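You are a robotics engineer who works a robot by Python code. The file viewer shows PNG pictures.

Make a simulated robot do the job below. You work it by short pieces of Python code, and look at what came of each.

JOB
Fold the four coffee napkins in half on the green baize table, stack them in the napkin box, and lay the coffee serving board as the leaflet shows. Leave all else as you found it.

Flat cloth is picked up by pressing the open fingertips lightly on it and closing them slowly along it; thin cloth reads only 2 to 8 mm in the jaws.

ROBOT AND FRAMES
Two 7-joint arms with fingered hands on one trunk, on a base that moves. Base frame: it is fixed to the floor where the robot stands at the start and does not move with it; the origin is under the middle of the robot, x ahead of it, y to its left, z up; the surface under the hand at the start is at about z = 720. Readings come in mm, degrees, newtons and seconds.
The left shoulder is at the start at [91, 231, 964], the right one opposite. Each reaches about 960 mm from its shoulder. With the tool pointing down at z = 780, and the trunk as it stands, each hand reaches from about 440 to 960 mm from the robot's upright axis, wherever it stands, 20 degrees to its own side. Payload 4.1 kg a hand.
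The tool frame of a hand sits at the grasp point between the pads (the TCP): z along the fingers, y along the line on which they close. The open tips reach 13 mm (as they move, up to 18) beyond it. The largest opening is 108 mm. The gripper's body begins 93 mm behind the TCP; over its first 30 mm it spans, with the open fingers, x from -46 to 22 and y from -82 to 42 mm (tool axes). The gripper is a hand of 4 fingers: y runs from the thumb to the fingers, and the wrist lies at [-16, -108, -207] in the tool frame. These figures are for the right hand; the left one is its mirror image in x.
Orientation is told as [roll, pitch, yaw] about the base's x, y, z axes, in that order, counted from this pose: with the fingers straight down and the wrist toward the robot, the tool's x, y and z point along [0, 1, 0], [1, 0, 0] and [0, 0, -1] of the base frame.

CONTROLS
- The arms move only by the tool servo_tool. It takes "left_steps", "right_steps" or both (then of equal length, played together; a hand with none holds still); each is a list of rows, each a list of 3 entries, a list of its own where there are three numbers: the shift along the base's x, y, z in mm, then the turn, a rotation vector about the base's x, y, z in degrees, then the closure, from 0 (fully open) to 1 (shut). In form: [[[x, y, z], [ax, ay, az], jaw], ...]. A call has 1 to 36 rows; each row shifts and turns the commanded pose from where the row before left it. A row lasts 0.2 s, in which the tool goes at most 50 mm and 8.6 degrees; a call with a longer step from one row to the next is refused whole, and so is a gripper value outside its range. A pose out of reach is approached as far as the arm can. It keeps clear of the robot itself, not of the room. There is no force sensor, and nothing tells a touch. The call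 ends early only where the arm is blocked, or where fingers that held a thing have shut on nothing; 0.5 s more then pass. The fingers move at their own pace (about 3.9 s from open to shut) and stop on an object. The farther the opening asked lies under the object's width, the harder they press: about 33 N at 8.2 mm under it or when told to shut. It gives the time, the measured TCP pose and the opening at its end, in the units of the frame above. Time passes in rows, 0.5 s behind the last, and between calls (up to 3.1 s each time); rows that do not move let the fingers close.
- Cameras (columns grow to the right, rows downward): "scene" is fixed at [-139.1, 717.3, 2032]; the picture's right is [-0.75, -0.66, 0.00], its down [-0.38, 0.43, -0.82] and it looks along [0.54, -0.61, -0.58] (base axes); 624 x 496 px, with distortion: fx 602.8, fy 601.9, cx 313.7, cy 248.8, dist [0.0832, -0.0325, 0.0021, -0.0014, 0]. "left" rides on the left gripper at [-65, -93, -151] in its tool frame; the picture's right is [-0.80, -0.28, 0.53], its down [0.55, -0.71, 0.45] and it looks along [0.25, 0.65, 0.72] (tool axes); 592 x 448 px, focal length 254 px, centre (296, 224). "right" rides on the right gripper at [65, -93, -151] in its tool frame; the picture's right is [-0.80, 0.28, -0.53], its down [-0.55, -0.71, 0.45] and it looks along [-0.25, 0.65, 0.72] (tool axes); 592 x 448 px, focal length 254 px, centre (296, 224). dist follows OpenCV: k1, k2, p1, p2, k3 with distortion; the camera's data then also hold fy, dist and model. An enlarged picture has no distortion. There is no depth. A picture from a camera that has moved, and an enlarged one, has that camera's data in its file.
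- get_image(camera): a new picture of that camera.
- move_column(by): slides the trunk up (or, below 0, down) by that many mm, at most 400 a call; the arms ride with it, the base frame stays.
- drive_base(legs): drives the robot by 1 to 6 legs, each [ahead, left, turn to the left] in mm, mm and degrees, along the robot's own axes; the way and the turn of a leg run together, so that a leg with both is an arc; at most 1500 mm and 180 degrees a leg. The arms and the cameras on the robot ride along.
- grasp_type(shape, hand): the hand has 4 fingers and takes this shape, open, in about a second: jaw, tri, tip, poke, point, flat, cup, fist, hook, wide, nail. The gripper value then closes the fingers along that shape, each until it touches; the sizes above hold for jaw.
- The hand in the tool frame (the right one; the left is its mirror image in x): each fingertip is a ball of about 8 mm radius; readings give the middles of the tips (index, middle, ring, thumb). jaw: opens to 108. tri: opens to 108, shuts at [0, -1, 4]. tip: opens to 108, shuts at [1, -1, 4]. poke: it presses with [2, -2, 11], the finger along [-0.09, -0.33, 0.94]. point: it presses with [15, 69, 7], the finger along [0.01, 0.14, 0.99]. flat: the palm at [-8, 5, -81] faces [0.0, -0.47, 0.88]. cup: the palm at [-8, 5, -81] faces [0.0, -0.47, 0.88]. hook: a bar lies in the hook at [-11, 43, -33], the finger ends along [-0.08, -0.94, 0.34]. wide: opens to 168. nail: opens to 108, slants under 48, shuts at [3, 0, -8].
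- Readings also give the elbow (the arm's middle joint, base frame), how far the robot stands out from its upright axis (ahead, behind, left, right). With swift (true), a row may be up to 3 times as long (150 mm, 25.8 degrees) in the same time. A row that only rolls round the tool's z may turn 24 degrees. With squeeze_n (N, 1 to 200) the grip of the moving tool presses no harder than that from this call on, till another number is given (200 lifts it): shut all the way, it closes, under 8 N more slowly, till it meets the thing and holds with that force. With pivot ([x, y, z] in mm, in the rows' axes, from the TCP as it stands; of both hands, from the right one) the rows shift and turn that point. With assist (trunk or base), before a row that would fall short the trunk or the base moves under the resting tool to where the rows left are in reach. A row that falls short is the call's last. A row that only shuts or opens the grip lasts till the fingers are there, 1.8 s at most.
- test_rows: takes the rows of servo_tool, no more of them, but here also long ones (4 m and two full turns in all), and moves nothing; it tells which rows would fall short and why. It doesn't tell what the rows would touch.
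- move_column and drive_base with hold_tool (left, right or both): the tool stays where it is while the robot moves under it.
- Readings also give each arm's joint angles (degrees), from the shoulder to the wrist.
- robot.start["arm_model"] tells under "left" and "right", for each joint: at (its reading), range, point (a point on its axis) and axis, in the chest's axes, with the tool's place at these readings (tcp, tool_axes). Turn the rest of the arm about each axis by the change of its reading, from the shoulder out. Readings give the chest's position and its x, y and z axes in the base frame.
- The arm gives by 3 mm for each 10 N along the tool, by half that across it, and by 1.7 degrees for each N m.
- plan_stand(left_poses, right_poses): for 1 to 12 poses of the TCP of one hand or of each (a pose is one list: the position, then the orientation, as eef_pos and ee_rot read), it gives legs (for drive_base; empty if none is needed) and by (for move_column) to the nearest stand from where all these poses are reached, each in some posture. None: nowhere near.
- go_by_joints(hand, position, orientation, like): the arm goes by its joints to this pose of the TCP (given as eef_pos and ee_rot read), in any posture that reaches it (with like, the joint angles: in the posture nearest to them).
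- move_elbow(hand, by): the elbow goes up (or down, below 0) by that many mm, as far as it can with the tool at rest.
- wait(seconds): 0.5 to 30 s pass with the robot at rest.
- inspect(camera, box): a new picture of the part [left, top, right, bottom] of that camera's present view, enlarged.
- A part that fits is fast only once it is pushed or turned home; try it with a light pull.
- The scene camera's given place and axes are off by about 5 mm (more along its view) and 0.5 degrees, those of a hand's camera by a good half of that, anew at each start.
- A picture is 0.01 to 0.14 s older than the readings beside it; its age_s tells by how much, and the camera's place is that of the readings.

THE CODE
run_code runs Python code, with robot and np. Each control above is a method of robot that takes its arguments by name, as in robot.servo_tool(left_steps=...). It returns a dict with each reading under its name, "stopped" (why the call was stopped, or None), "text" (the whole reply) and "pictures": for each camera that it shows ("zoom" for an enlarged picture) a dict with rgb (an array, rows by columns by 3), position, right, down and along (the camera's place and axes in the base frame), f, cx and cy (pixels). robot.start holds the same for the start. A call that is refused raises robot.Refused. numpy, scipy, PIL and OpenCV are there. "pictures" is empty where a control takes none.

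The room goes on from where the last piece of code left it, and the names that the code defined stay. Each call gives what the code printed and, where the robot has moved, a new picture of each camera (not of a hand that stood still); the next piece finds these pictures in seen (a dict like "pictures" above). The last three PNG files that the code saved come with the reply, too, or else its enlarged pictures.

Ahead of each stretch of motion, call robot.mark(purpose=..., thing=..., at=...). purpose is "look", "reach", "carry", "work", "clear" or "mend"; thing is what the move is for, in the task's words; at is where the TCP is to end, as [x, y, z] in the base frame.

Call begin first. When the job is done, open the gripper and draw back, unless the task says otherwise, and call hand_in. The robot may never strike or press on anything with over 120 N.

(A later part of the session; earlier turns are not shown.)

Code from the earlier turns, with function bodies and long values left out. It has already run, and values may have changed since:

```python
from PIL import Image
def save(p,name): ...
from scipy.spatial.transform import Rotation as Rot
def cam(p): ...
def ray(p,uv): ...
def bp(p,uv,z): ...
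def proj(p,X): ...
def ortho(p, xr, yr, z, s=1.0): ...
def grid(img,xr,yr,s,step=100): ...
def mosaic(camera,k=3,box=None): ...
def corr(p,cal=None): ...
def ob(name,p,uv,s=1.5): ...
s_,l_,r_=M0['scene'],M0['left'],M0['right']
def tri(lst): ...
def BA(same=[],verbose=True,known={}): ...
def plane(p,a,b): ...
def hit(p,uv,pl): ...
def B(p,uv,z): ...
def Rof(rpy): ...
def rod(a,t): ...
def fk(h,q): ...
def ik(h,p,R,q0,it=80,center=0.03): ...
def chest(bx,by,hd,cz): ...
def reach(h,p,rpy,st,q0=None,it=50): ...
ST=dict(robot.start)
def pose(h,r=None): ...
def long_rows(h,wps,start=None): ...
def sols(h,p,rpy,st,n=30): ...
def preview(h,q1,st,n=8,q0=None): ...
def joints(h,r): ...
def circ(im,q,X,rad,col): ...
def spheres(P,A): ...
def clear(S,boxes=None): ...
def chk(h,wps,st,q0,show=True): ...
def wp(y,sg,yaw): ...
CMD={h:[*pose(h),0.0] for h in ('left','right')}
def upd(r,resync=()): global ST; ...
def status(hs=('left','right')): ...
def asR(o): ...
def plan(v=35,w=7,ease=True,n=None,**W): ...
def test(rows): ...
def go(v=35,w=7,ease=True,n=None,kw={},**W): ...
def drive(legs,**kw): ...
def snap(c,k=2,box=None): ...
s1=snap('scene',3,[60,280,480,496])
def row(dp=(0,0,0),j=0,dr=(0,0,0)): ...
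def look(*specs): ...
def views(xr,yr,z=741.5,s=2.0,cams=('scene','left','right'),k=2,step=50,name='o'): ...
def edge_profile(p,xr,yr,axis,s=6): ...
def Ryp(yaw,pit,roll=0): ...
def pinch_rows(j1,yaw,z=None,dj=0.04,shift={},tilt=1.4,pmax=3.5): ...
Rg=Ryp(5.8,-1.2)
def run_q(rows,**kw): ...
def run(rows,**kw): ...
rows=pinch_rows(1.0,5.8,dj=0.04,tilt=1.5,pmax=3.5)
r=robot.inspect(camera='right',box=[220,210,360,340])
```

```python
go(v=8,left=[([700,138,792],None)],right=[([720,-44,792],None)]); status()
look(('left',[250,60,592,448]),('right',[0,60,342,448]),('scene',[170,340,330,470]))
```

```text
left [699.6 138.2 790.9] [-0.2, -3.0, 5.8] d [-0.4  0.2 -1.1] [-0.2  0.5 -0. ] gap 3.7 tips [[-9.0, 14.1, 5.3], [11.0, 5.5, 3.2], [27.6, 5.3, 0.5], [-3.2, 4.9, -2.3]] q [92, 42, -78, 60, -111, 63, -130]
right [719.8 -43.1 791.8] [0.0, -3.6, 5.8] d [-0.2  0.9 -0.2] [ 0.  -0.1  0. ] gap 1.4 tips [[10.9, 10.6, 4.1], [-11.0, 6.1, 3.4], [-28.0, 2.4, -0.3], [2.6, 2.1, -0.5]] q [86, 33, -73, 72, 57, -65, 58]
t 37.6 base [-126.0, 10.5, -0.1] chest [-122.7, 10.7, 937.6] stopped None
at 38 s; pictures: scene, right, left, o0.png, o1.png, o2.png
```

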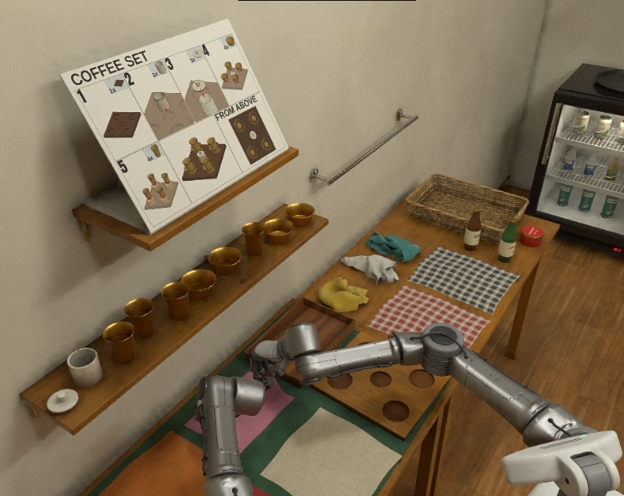

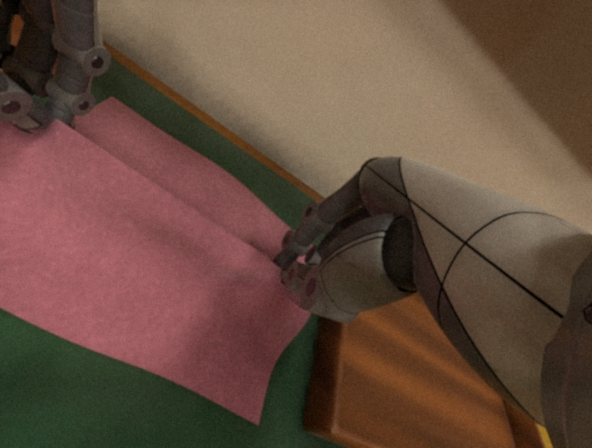

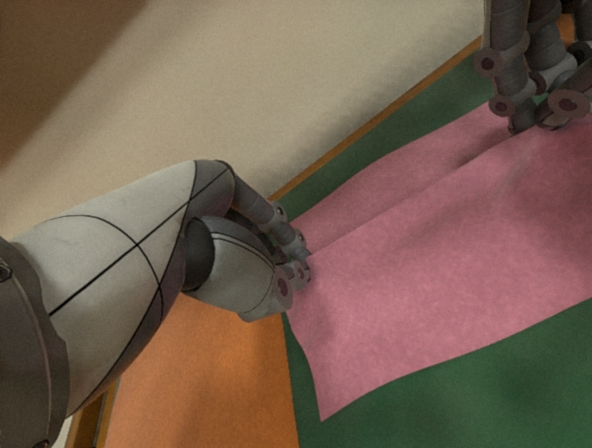

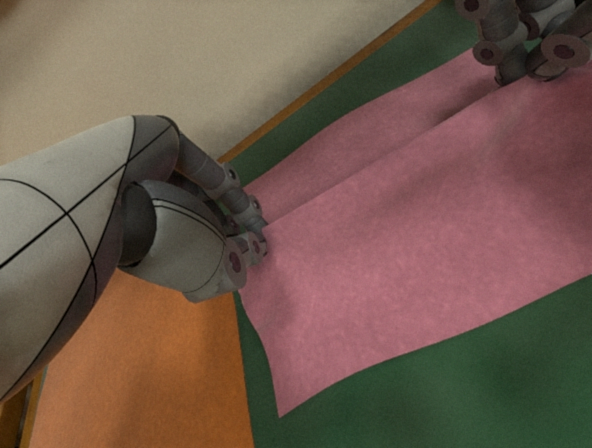

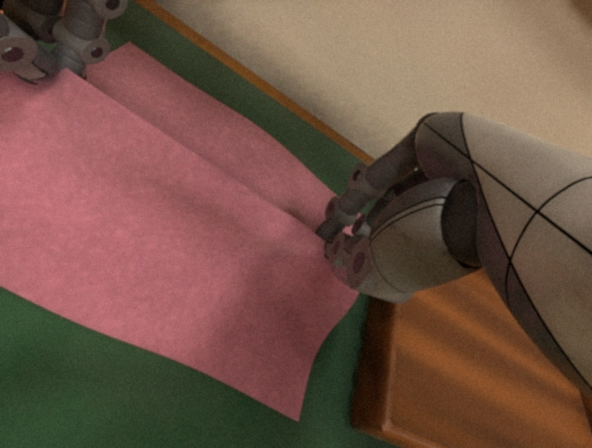

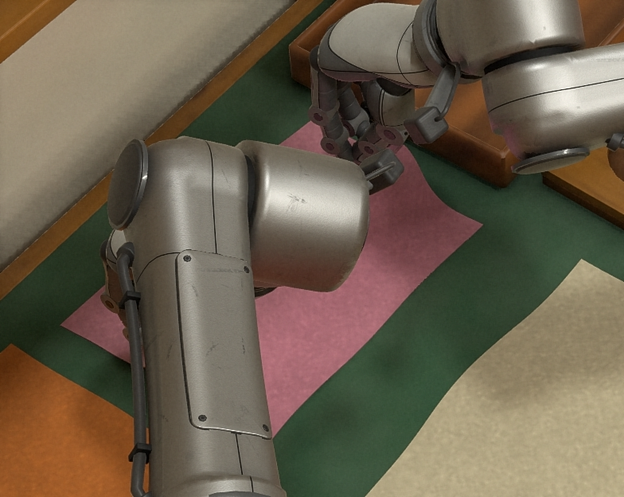

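```python
Rg=Ryp(6.5,-3)
go(v=16,left=[([660,140,878],Rg)],right=[([680,-42,878],Rg)]); status()
look(('left',[250,60,592,448]),('right',[0,60,342,448]),('scene',[170,340,330,470]))
```

```text
left [659.6 140.5 877.3] [0.1, -2.9, 6.2] d [-0.4  0.5 -0.7] [ 0.1  0.1 -0.3] gap 3.7 tips [[-9.0, 14.1, 5.3], [11.0, 5.5, 3.2], [27.6, 5.3, 0.5], [-3.2, 4.9, -2.3]] q [98, 47, -76, 68, -107, 72, -129]
right [679.8 -41.5 877.7] [0.3, -3.1, 6.3] d [-0.2  0.5 -0.3] [ 0.3 -0.1 -0.2] gap 1.4 tips [[10.9, 10.6, 4.1], [-11.0, 6.1, 3.4], [-28.0, 2.4, -0.3], [2.6, 2.1, -0.5]] q [92, 38, -70, 81, 63, -73, 60]
t 39.7 base [-125.9, 10.5, -0.1] chest [-122.9, 10.6, 935.7] stopped None
at 40 s; pictures: scene, right, left, o0.png, o1.png, o2.png
```

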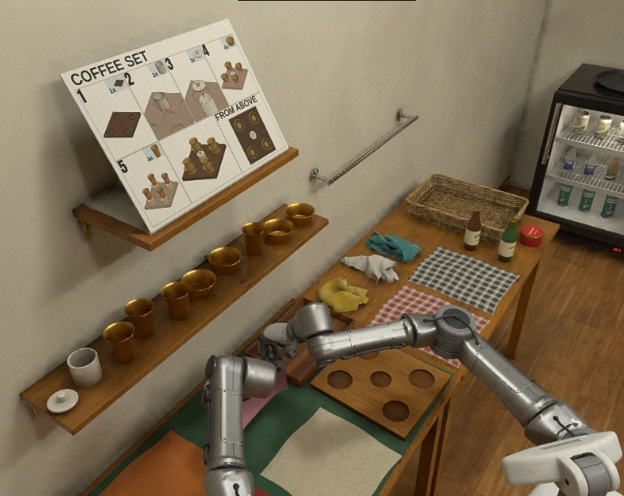

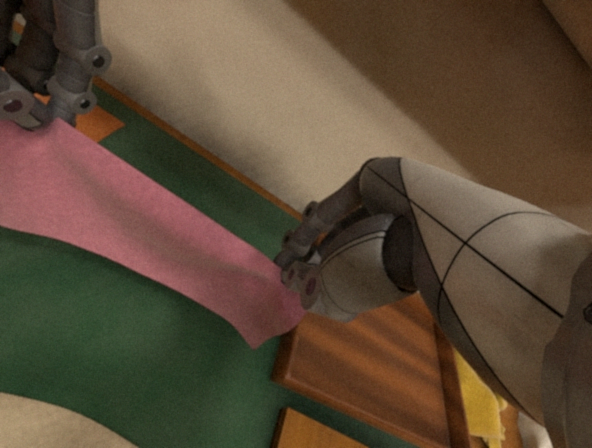

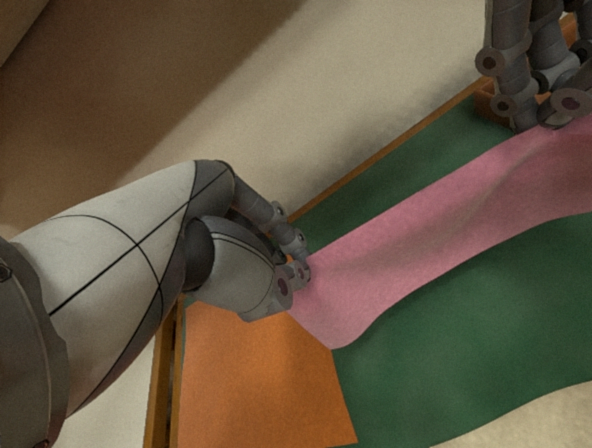

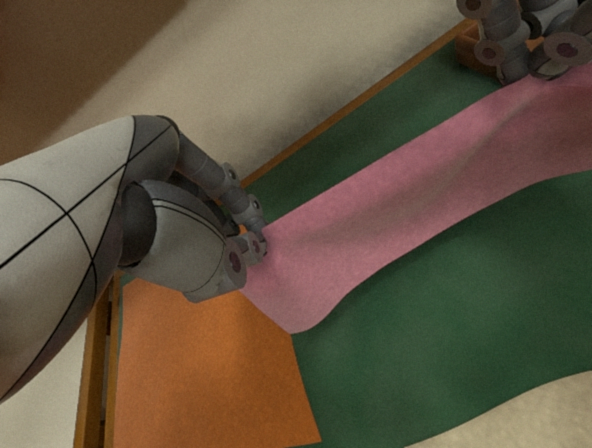

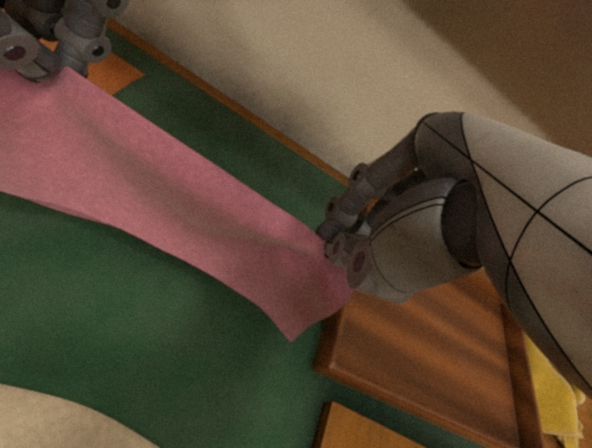

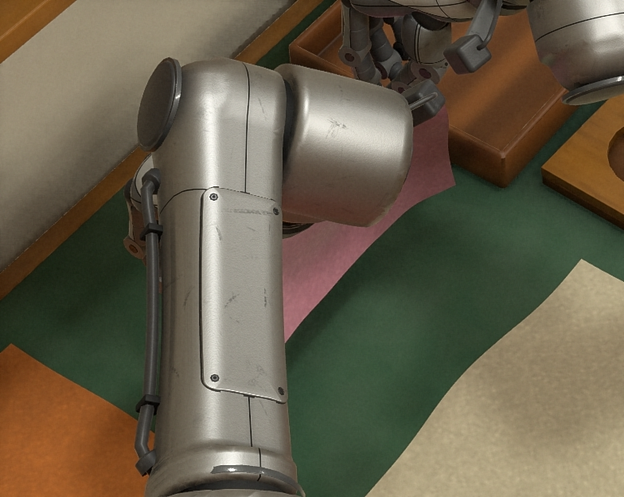

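```python
def Z(c,box,fn=None):
    p=dict(robot.inspect(camera=c,box=box)['pictures']['zoom']); p['cam']=c
    if fn: save(p,fn)
    return p
a=Z('scene',[230,350,310,430],'o0.png'); b=Z('right',[180,250,330,370],'o1.png'); c=Z('left',[280,240,440,370],'o2.png')
sa=Z('scene',[170,340,330,470]); sb=Z('right',[0,60,342,448])
print(tri([(sa,(455,185)),(sb,(290,341))]).round(0))
lz=Z('left',[250,60,592,448])
print('orange NR,NL,FL',B(lz,[(321,443),(122,282)],741.5).round(0))
```

```text
[649. -65. 792.]
orange NR,NL,FL [[560. 185. 742.]
 [800. 456. 742.]]
at 41 s; pictures: o0.png, o1.png, o2.png
```

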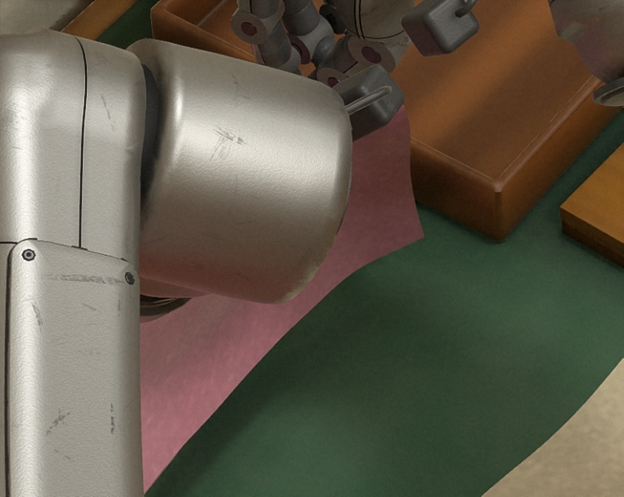

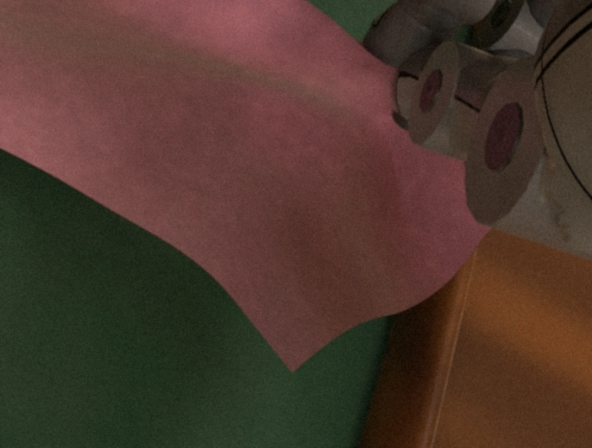

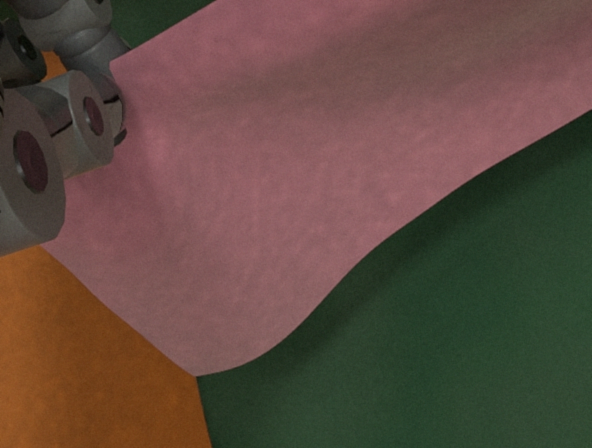

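```python
def pair(c,yaw,half=91.5):
    t=np.array([-np.sin(np.radians(yaw)),np.cos(np.radians(yaw)),0]); c=np.array(c,float); return c+half*t,c-half*t
def both(cs,yaw,R,half=91.5,j=None):
    L=[];Rr=[]
    for c in cs:
        a,b=pair(c[:3],yaw,half); ex=(c[3],) if len(c)>3 else ()
        L.append((a,R,j)+ex); Rr.append((b,R,j)+ex)
    return dict(left=L,right=Rr)
rows=plan(v=14,**both([(695,50,846),(728,52,812),(762,54,780),(783,55,761)],6.5,Rg))
if test(rows): run(rows)
status()
V=views((520,880),(-130,220),s=1.8)
look_=Z('left',[250,60,592,448],'o1.png'); look_=Z('right',[0,60,342,448],'o2.png')
```

```text
14 rows: every row is in reach
left [772.6 145.7 760. ] [-0.2, -2.8, 6.7] d [-0.  -0.2 -1. ] [-0.2  0.2  0.2] gap 3.7 tips [[-9.0, 14.1, 5.3], [11.0, 5.5, 3.2], [26.4, 4.9, 0.4], [-3.2, 4.9, -2.3]] q [90, 29, -75, 30, -107, 56, -148]
right [795.5 -34.5 760.5] [0.3, -2.8, 6.7] d [ 2.1  1.4 -0.5] [0.3 0.2 0.2] gap 1.0 tips [[10.9, 10.6, 4.1], [-11.0, 6.1, 3.4], [-28.0, 2.4, -0.3], [2.6, 2.3, -1.1]] q [93, 9, -81, 19, 81, -50, 27]
t 44.7 base [-126.0, 10.5, -0.1] chest [-122.4, 10.8, 936.8] stopped None
at 45 s; pictures: scene, right, left, o0.png, o1.png, o2.png
```

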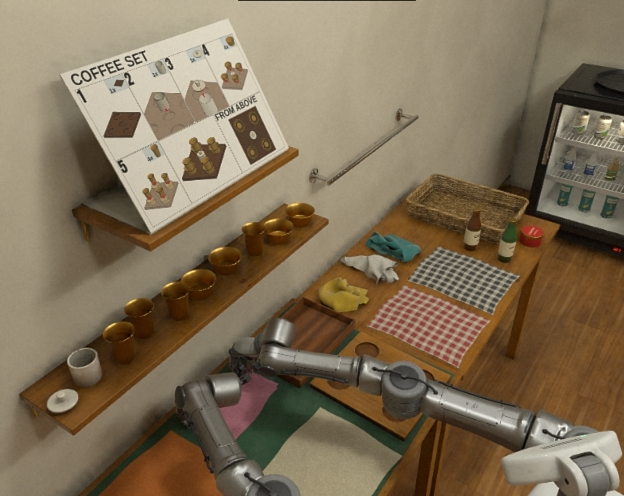

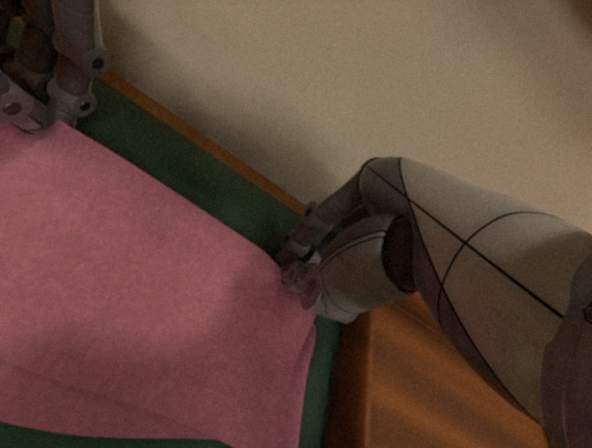

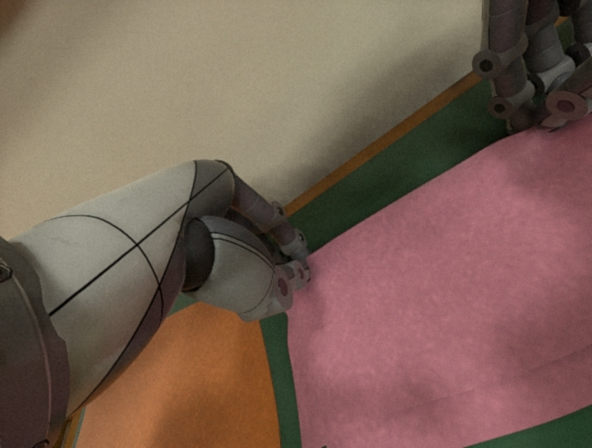

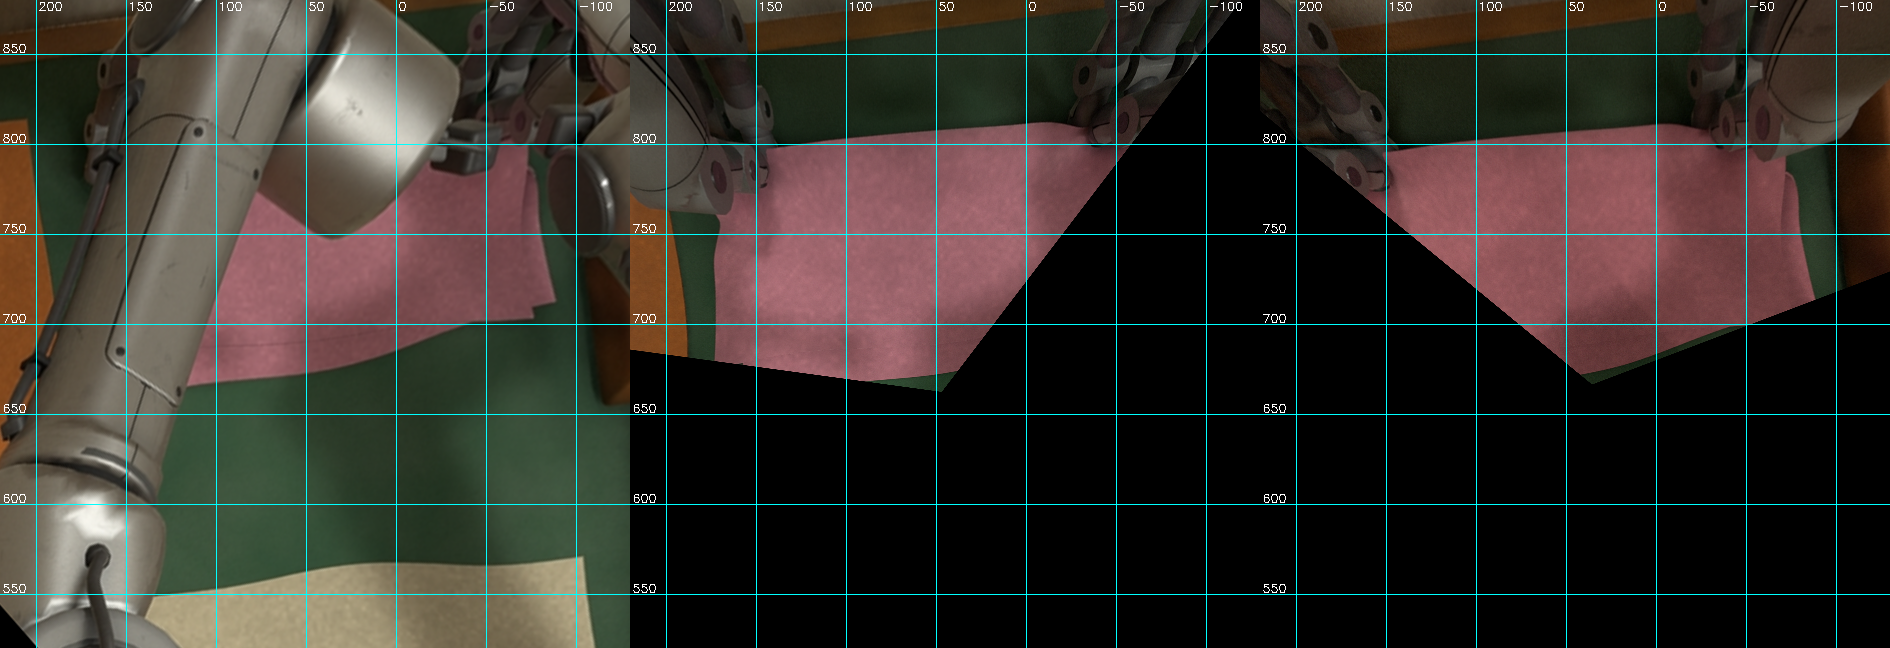

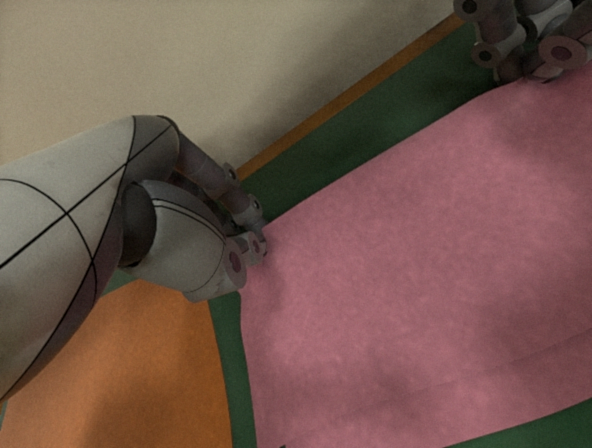

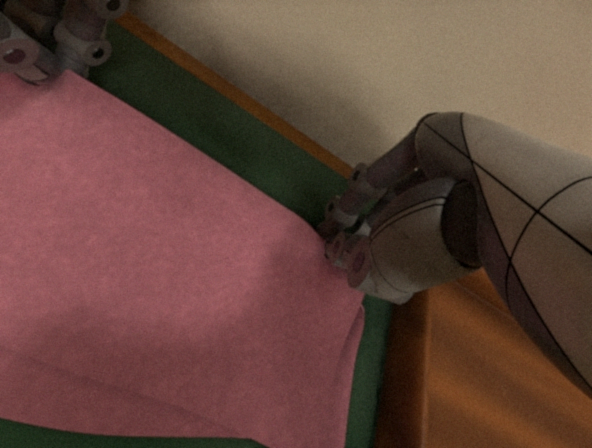

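```python
robot.mark(purpose='clear',thing='pink coffee napkin',at=[790,-35,800])
pl,pr=CMD['left'][0],CMD['right'][0]
go(ease=False,left=[(pl+[0,0,2],None,0.72),(pl+[-8,0,40],None,0.6,14)],right=[(pr+[0,0,2],None,0.72),(pr+[-8,0,40],None,0.6,14)])
status()
V=views((520,880),(-130,220),s=1.8)
look_=Z('left',[250,60,592,448],'o1.png'); look_=Z('right',[0,60,342,448],'o2.png')
```

```text
left [764.6 146.3 800.1] [-0.2, -2.8, 6.7] d [-0.   0.4 -0.9] [-0.2  0.2  0.2] gap 42.5 tips [[-9.5, 29.0, 4.3], [10.5, 28.4, 4.2], [28.1, 30.2, -0.2], [2.0, -29.9, 2.3]] q [92, 31, -75, 34, -106, 60, -147]
right [784.9 -36.1 801.5] [0.1, -3.1, 6.6] d [-0.5 -0.2  0.5] [ 0.1 -0.1  0.1] gap 43.2 tips [[9.3, 29.1, 4.2], [-10.1, 29.3, 4.2], [-27.8, 29.7, 0.0], [-2.8, -28.8, 3.4]] q [98, 20, -93, 40, 86, -50, 41]
t 49.3 base [-125.9, 10.5, -0.1] chest [-122.5, 10.5, 937.0] stopped None
at 49 s; pictures: scene, right, left, o0.png, o1.png, o2.png
```

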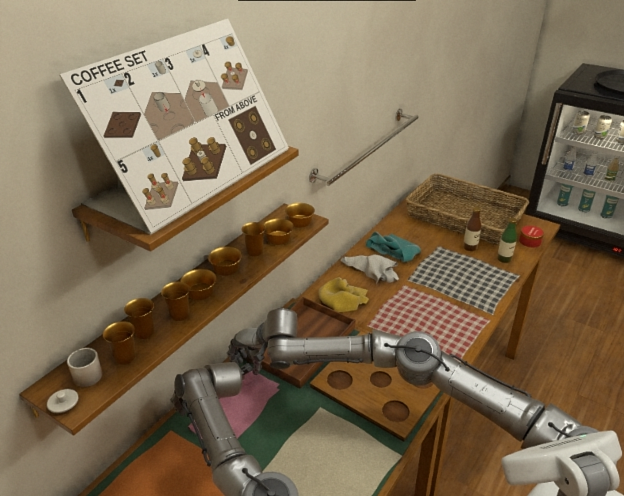

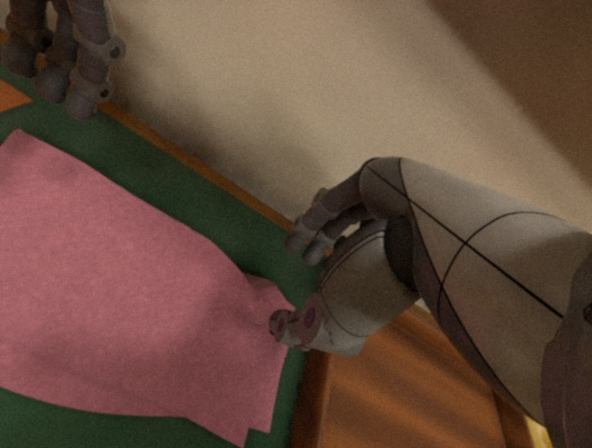

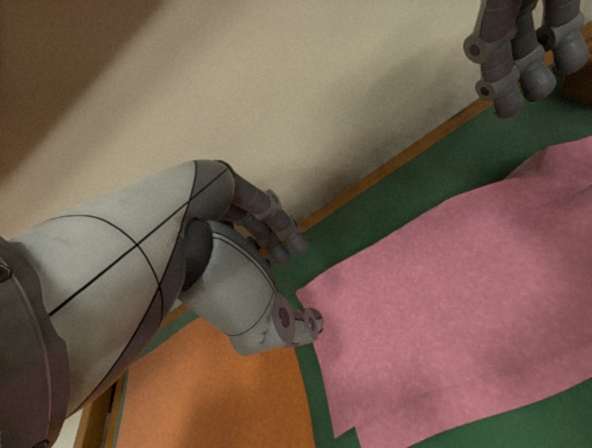

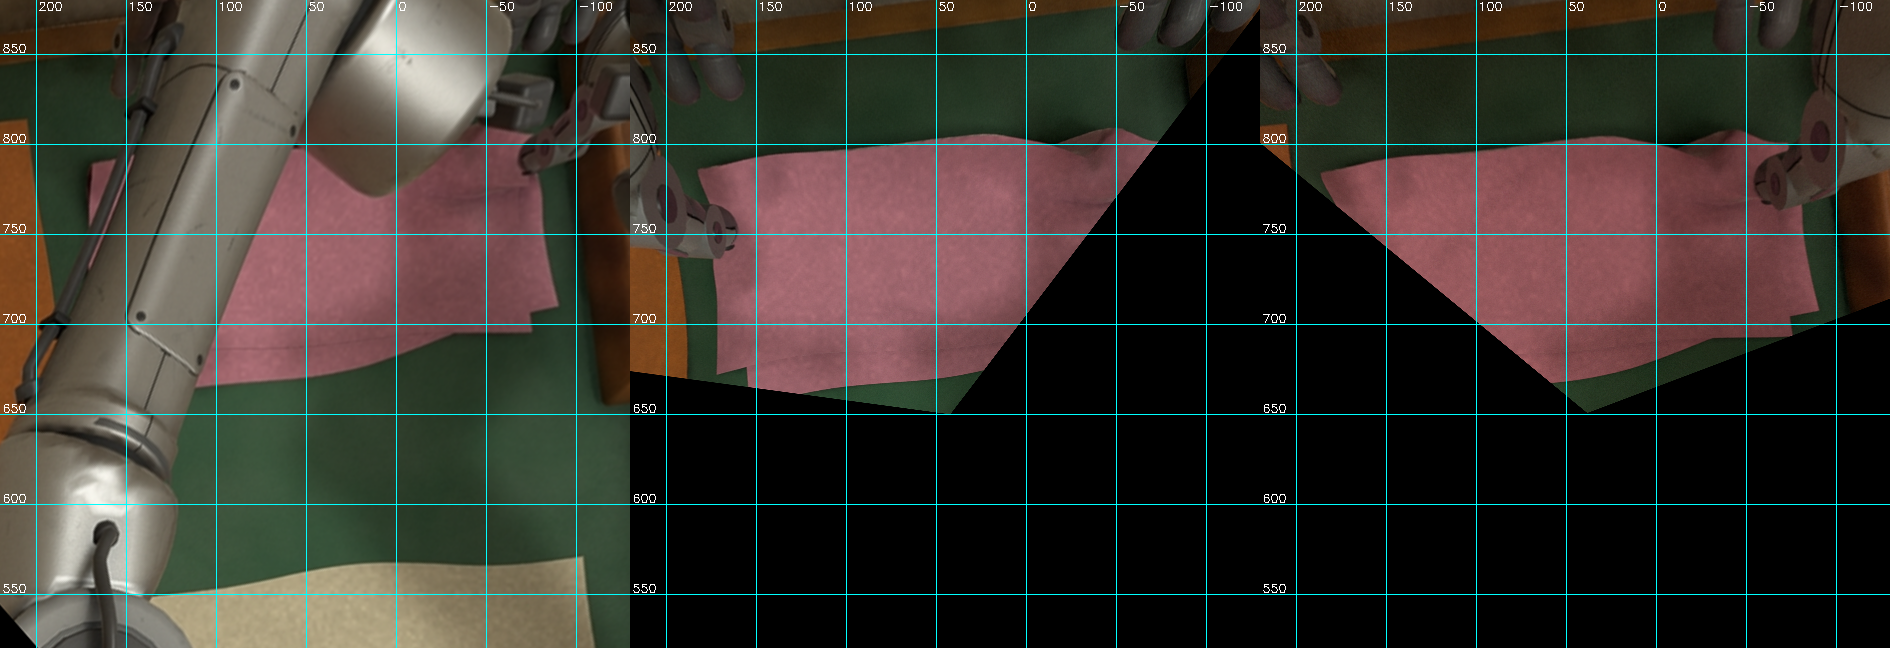

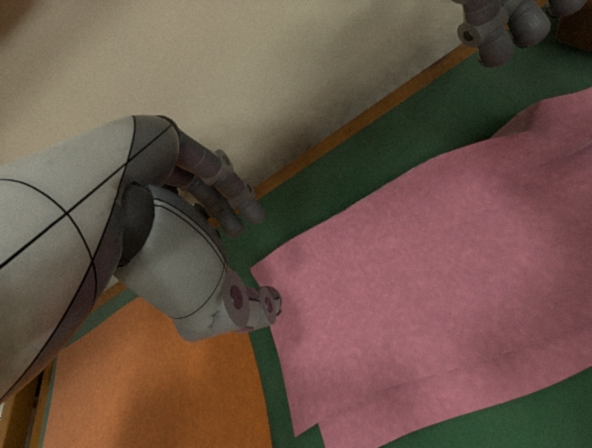

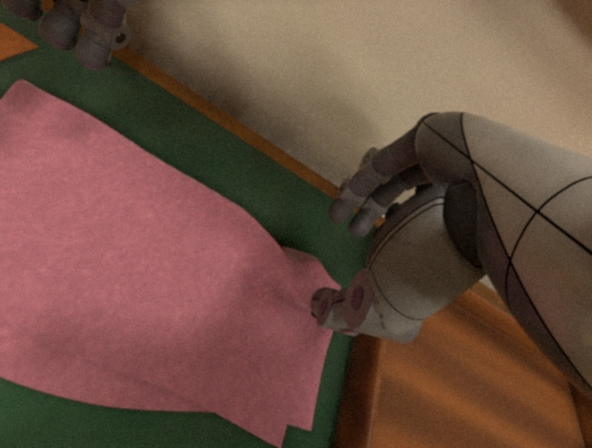

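```python
a=Z('scene',[225,355,295,420],'o0.png'); b=Z('right',[180,220,340,350],'o1.png'); c=Z('left',[450,110,592,230],'o2.png')
```

```text
at 49 s; pictures: o0.png, o1.png, o2.png
```

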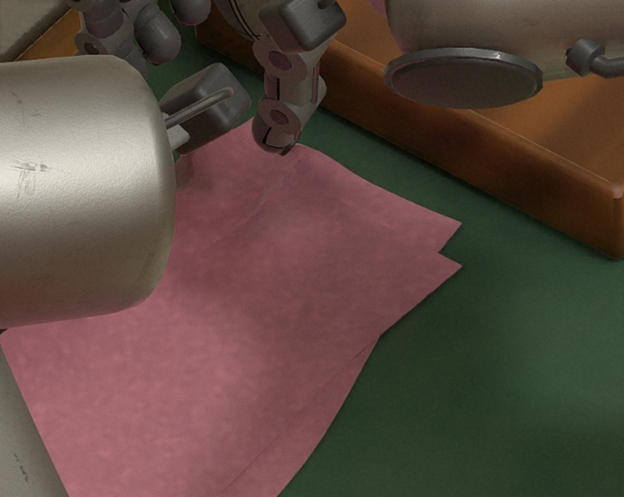

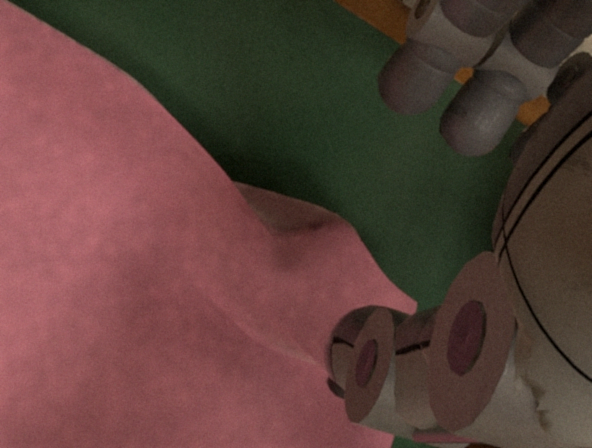

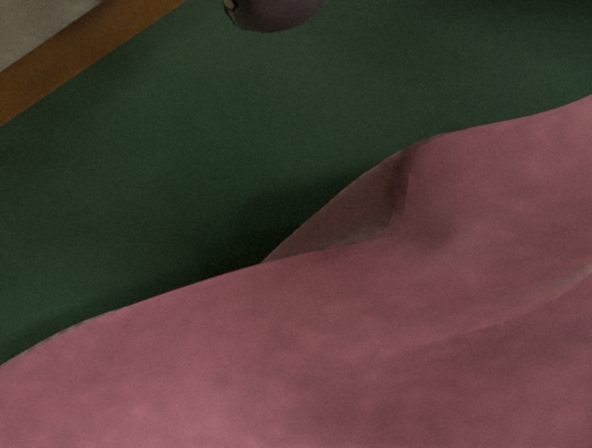

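```python
FR=B(s_,(961,1219),741.5); NR=B(s_,(1204,1361),741.5); FL=B(s1,(603,577),741.5); NL=FL+NR-FR
print(FR.round(1),NR.round(1),FL.round(1),NL.round(1),np.linalg.norm(FR-NR),np.linalg.norm(FR-FL))
mR=(FR+NR)/2; mL=(FL+NL)/2; cC=(mR+mL)/2; yawC=np.degrees(np.arctan2(mR[0]-mL[0],mL[1]-mR[1])); print(cC,yawC)
robot.mark(purpose='reach',thing='cream coffee napkin',at=[442,-86,751])
Rg=Ryp(yawC,-2.2)
cC[1]-=3
rows=plan(v=35,**both([(600,25,820),(cC[0]+10,cC[1],790),(cC[0],cC[1],760,10)],yawC,Rg,93,0.70))
if test(rows): run(rows)
status()
V=views((280,860),(-150,220),s=1.6)
```

```text
[ 569.7 -103.4  741.5] [ 318.6 -123.7  741.5] [545.4 145.7 741.5] [294.2 125.4 741.5] 251.94239133916827 250.36053884637192
[431.96105519  10.99727146 741.5       ] 5.573958113890004
15 rows: every row is in reach
left [422.3 100.8 759.9] [-0.1, -1.9, 5.6] d [-0.6  0.2 -0.1] [-0.1  0.3  0. ] gap 33.0 tips [[-9.0, 23.7, 3.6], [9.2, 24.1, 4.6], [28.3, 25.8, -0.3], [2.0, -24.4, 3.4]] q [95, 54, -81, 120, -119, 83, -85]
right [440.8 -83.7 760.9] [0.1, -2.4, 5.5] d [-0.2  0.9  0.9] [ 0.1 -0.2 -0.1] gap 32.6 tips [[7.3, 24.0, 4.5], [-9.9, 24.0, 4.2], [-27.0, 24.4, -0.8], [-2.3, -25.6, 3.2]] q [100, 59, -103, 136, 46, -69, 107]
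t 53.2 base [-125.9, 10.5, -0.1] chest [-124.0, 10.1, 937.7] stopped None
at 53 s; pictures: scene, right, left, o0.png
```

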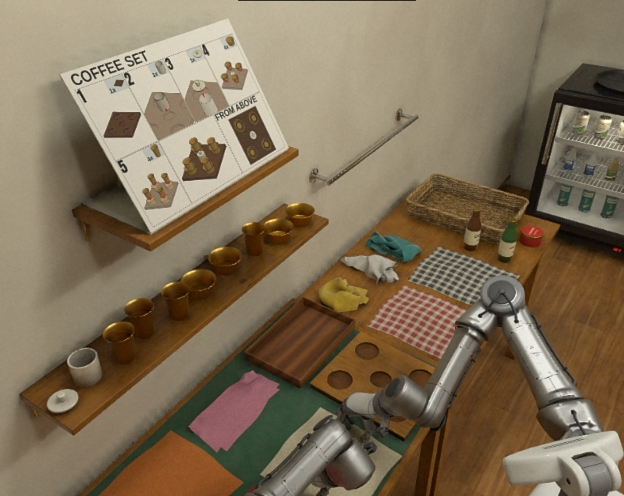

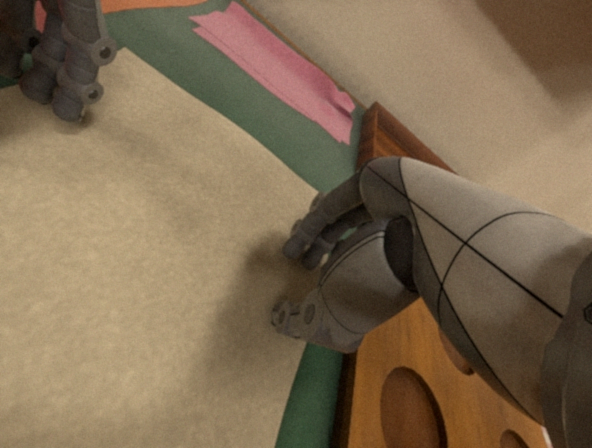

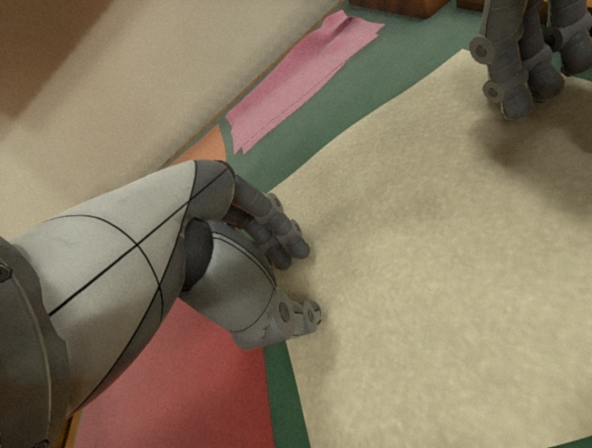

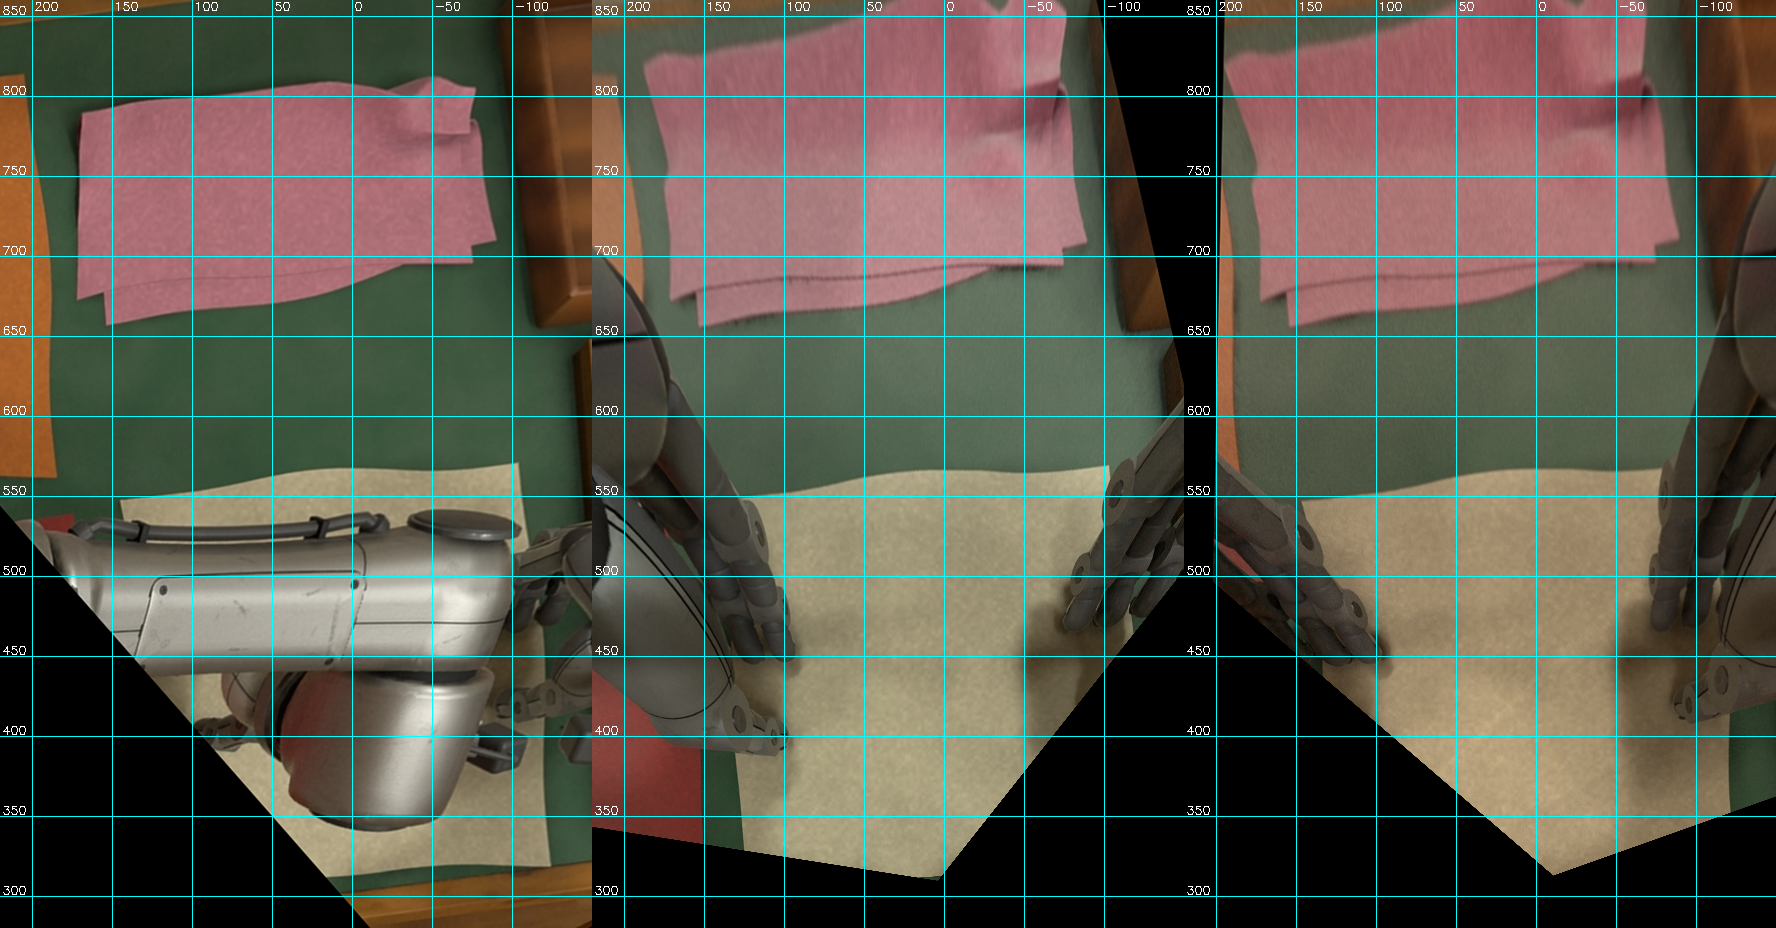

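```python
a=Z('scene',[225,360,295,415],'o0.png'); b=Z('right',[280,60,380,150],'o1.png'); c=Z('left',[290,0,400,80],'o2.png')
```

```text
at 53 s; pictures: o0.png, o1.png, o2.png
```

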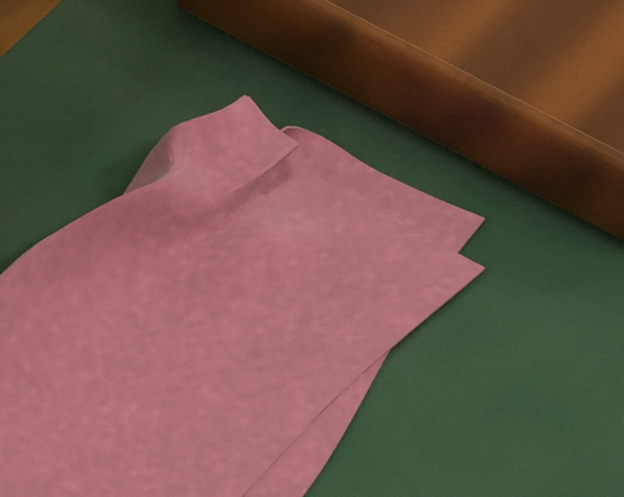

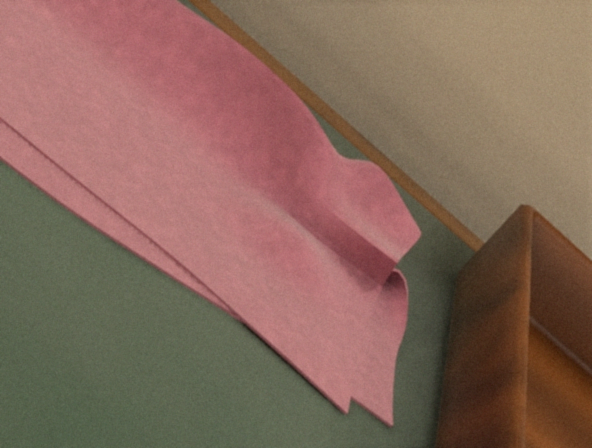

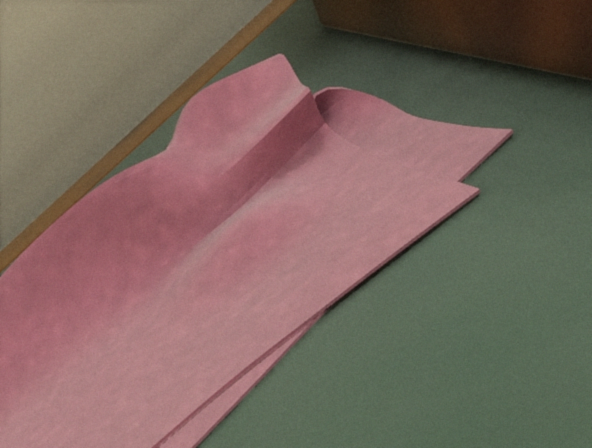

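```python
robot.mark(purpose='work',thing='cream coffee napkin',at=[441,-85,751])
def press_close(z,j1,yaw,dj=0.04,tilt=1.7,pmax=3.5,shift={}):
    rows=pinch_rows(j1,yaw,dj=dj,tilt=tilt,pmax=pmax,shift=shift)
    for h in rows:
        dz=(z[h] if isinstance(z,dict) else z)-CMD[h][0][2]; j=CMD[h][2]
        rows[h]=[row((0,0,dz*f),j) for f in (0.5,0.3,0.2,0.0)]+rows[h]
    return rows
run_q(press_close(750.5,0.85,yawC)); status()
a=Z('left',[230,0,592,360],'o0.png'); b=Z('right',[0,0,362,360],'o1.png')
```

```text
left [421.9 100.7 751.8] [0.0, -2.9, 5.5] d [-1.   0.1  1.3] [-0.   0.2 -0.1] gap 11.2 tips [[-7.8, 10.4, 3.2], [10.1, 8.8, 1.3], [26.6, 9.1, 0.5], [-3.2, 1.3, -2.1]] q [94, 53, -82, 120, -121, 83, -83]
right [441.3 -83.9 752.8] [0.3, -3.3, 5.5] d [0.3 0.7 2.3] [ 0.3 -0.1 -0.1] gap 13.3 tips [[9.3, 15.2, 3.6], [-10.1, 14.8, 4.0], [-26.8, 16.7, 0.0], [0.9, -9.7, 2.0]] q [98, 59, -103, 136, 43, -69, 108]
t 55.4 base [-125.9, 10.5, -0.1] chest [-124.8, 10.3, 937.8] stopped None
at 56 s; pictures: scene, right, left, o0.png, o1.png
```

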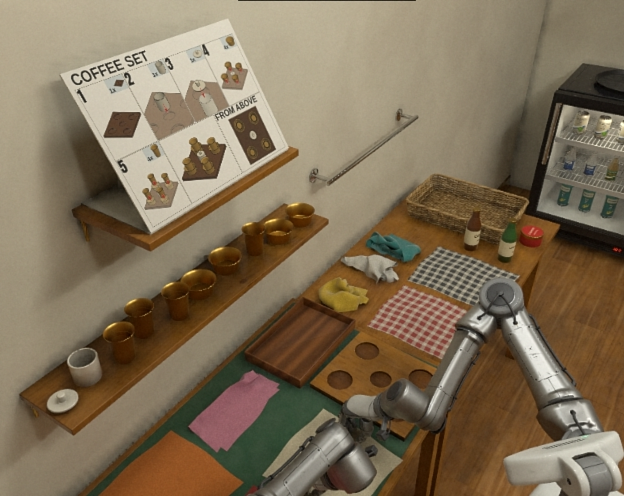

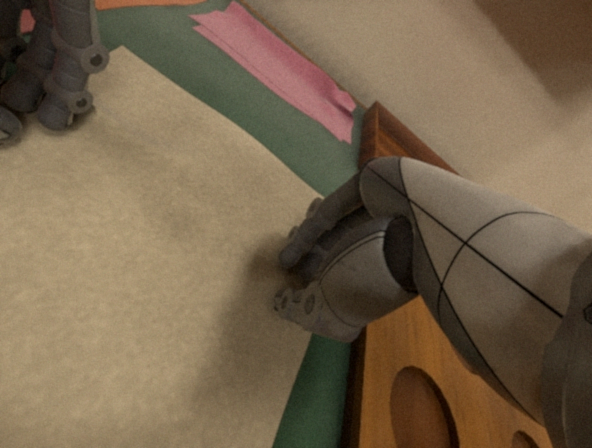

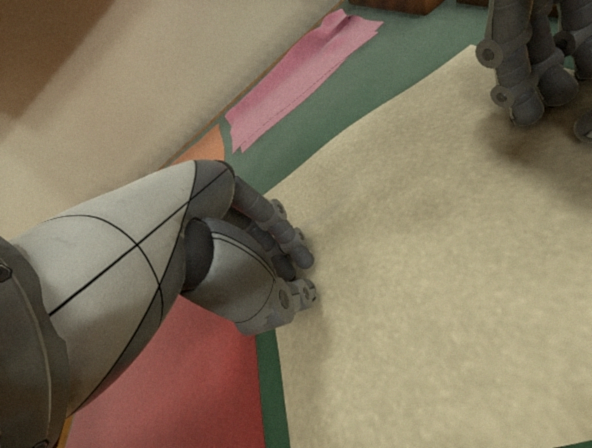

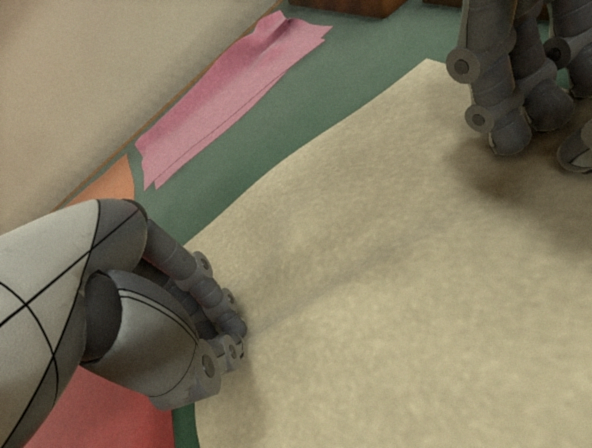

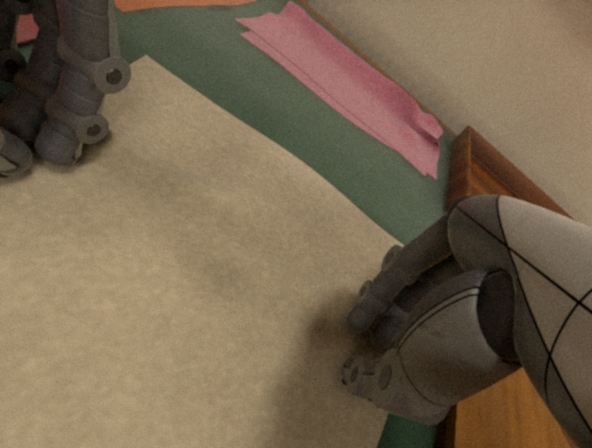

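```python
V=views((280,600),(-150,220),s=1.6); Image.open('o0.png').save('o1.png')
run_q(pinch_rows(1.0,yawC,dj=0.04,tilt=1.7,pmax=3.5)); status()
V=views((280,600),(-150,220),s=1.6)
```

```text
left [421.8 100.5 753.6] [0.0, -3.4, 5.6] d [-1.1 -0.1  3.1] [-0.   0.1  0. ] gap 0.0 tips [[-8.8, 5.6, 4.7], [10.0, 5.9, 4.8], [27.6, 1.0, 1.2], [-2.2, -4.4, 2.9]] q [94, 53, -82, 121, -121, 84, -83]
right [440.4 -83.7 754.2] [0.0, -3.5, 5.5] d [-0.6  0.9  3.7] [-0.  -0.  -0.1] gap 0.0 tips [[10.5, 3.4, 5.2], [-10.4, 2.0, 4.9], [-26.3, 0.4, 1.1], [2.4, -4.3, 4.0]] q [98, 59, -103, 137, 43, -70, 108]
t 63.1 base [-125.9, 10.5, -0.1] chest [-125.3, 10.1, 937.9] stopped None
at 67 s; pictures: scene, right, left, o1.png, o0.png
```

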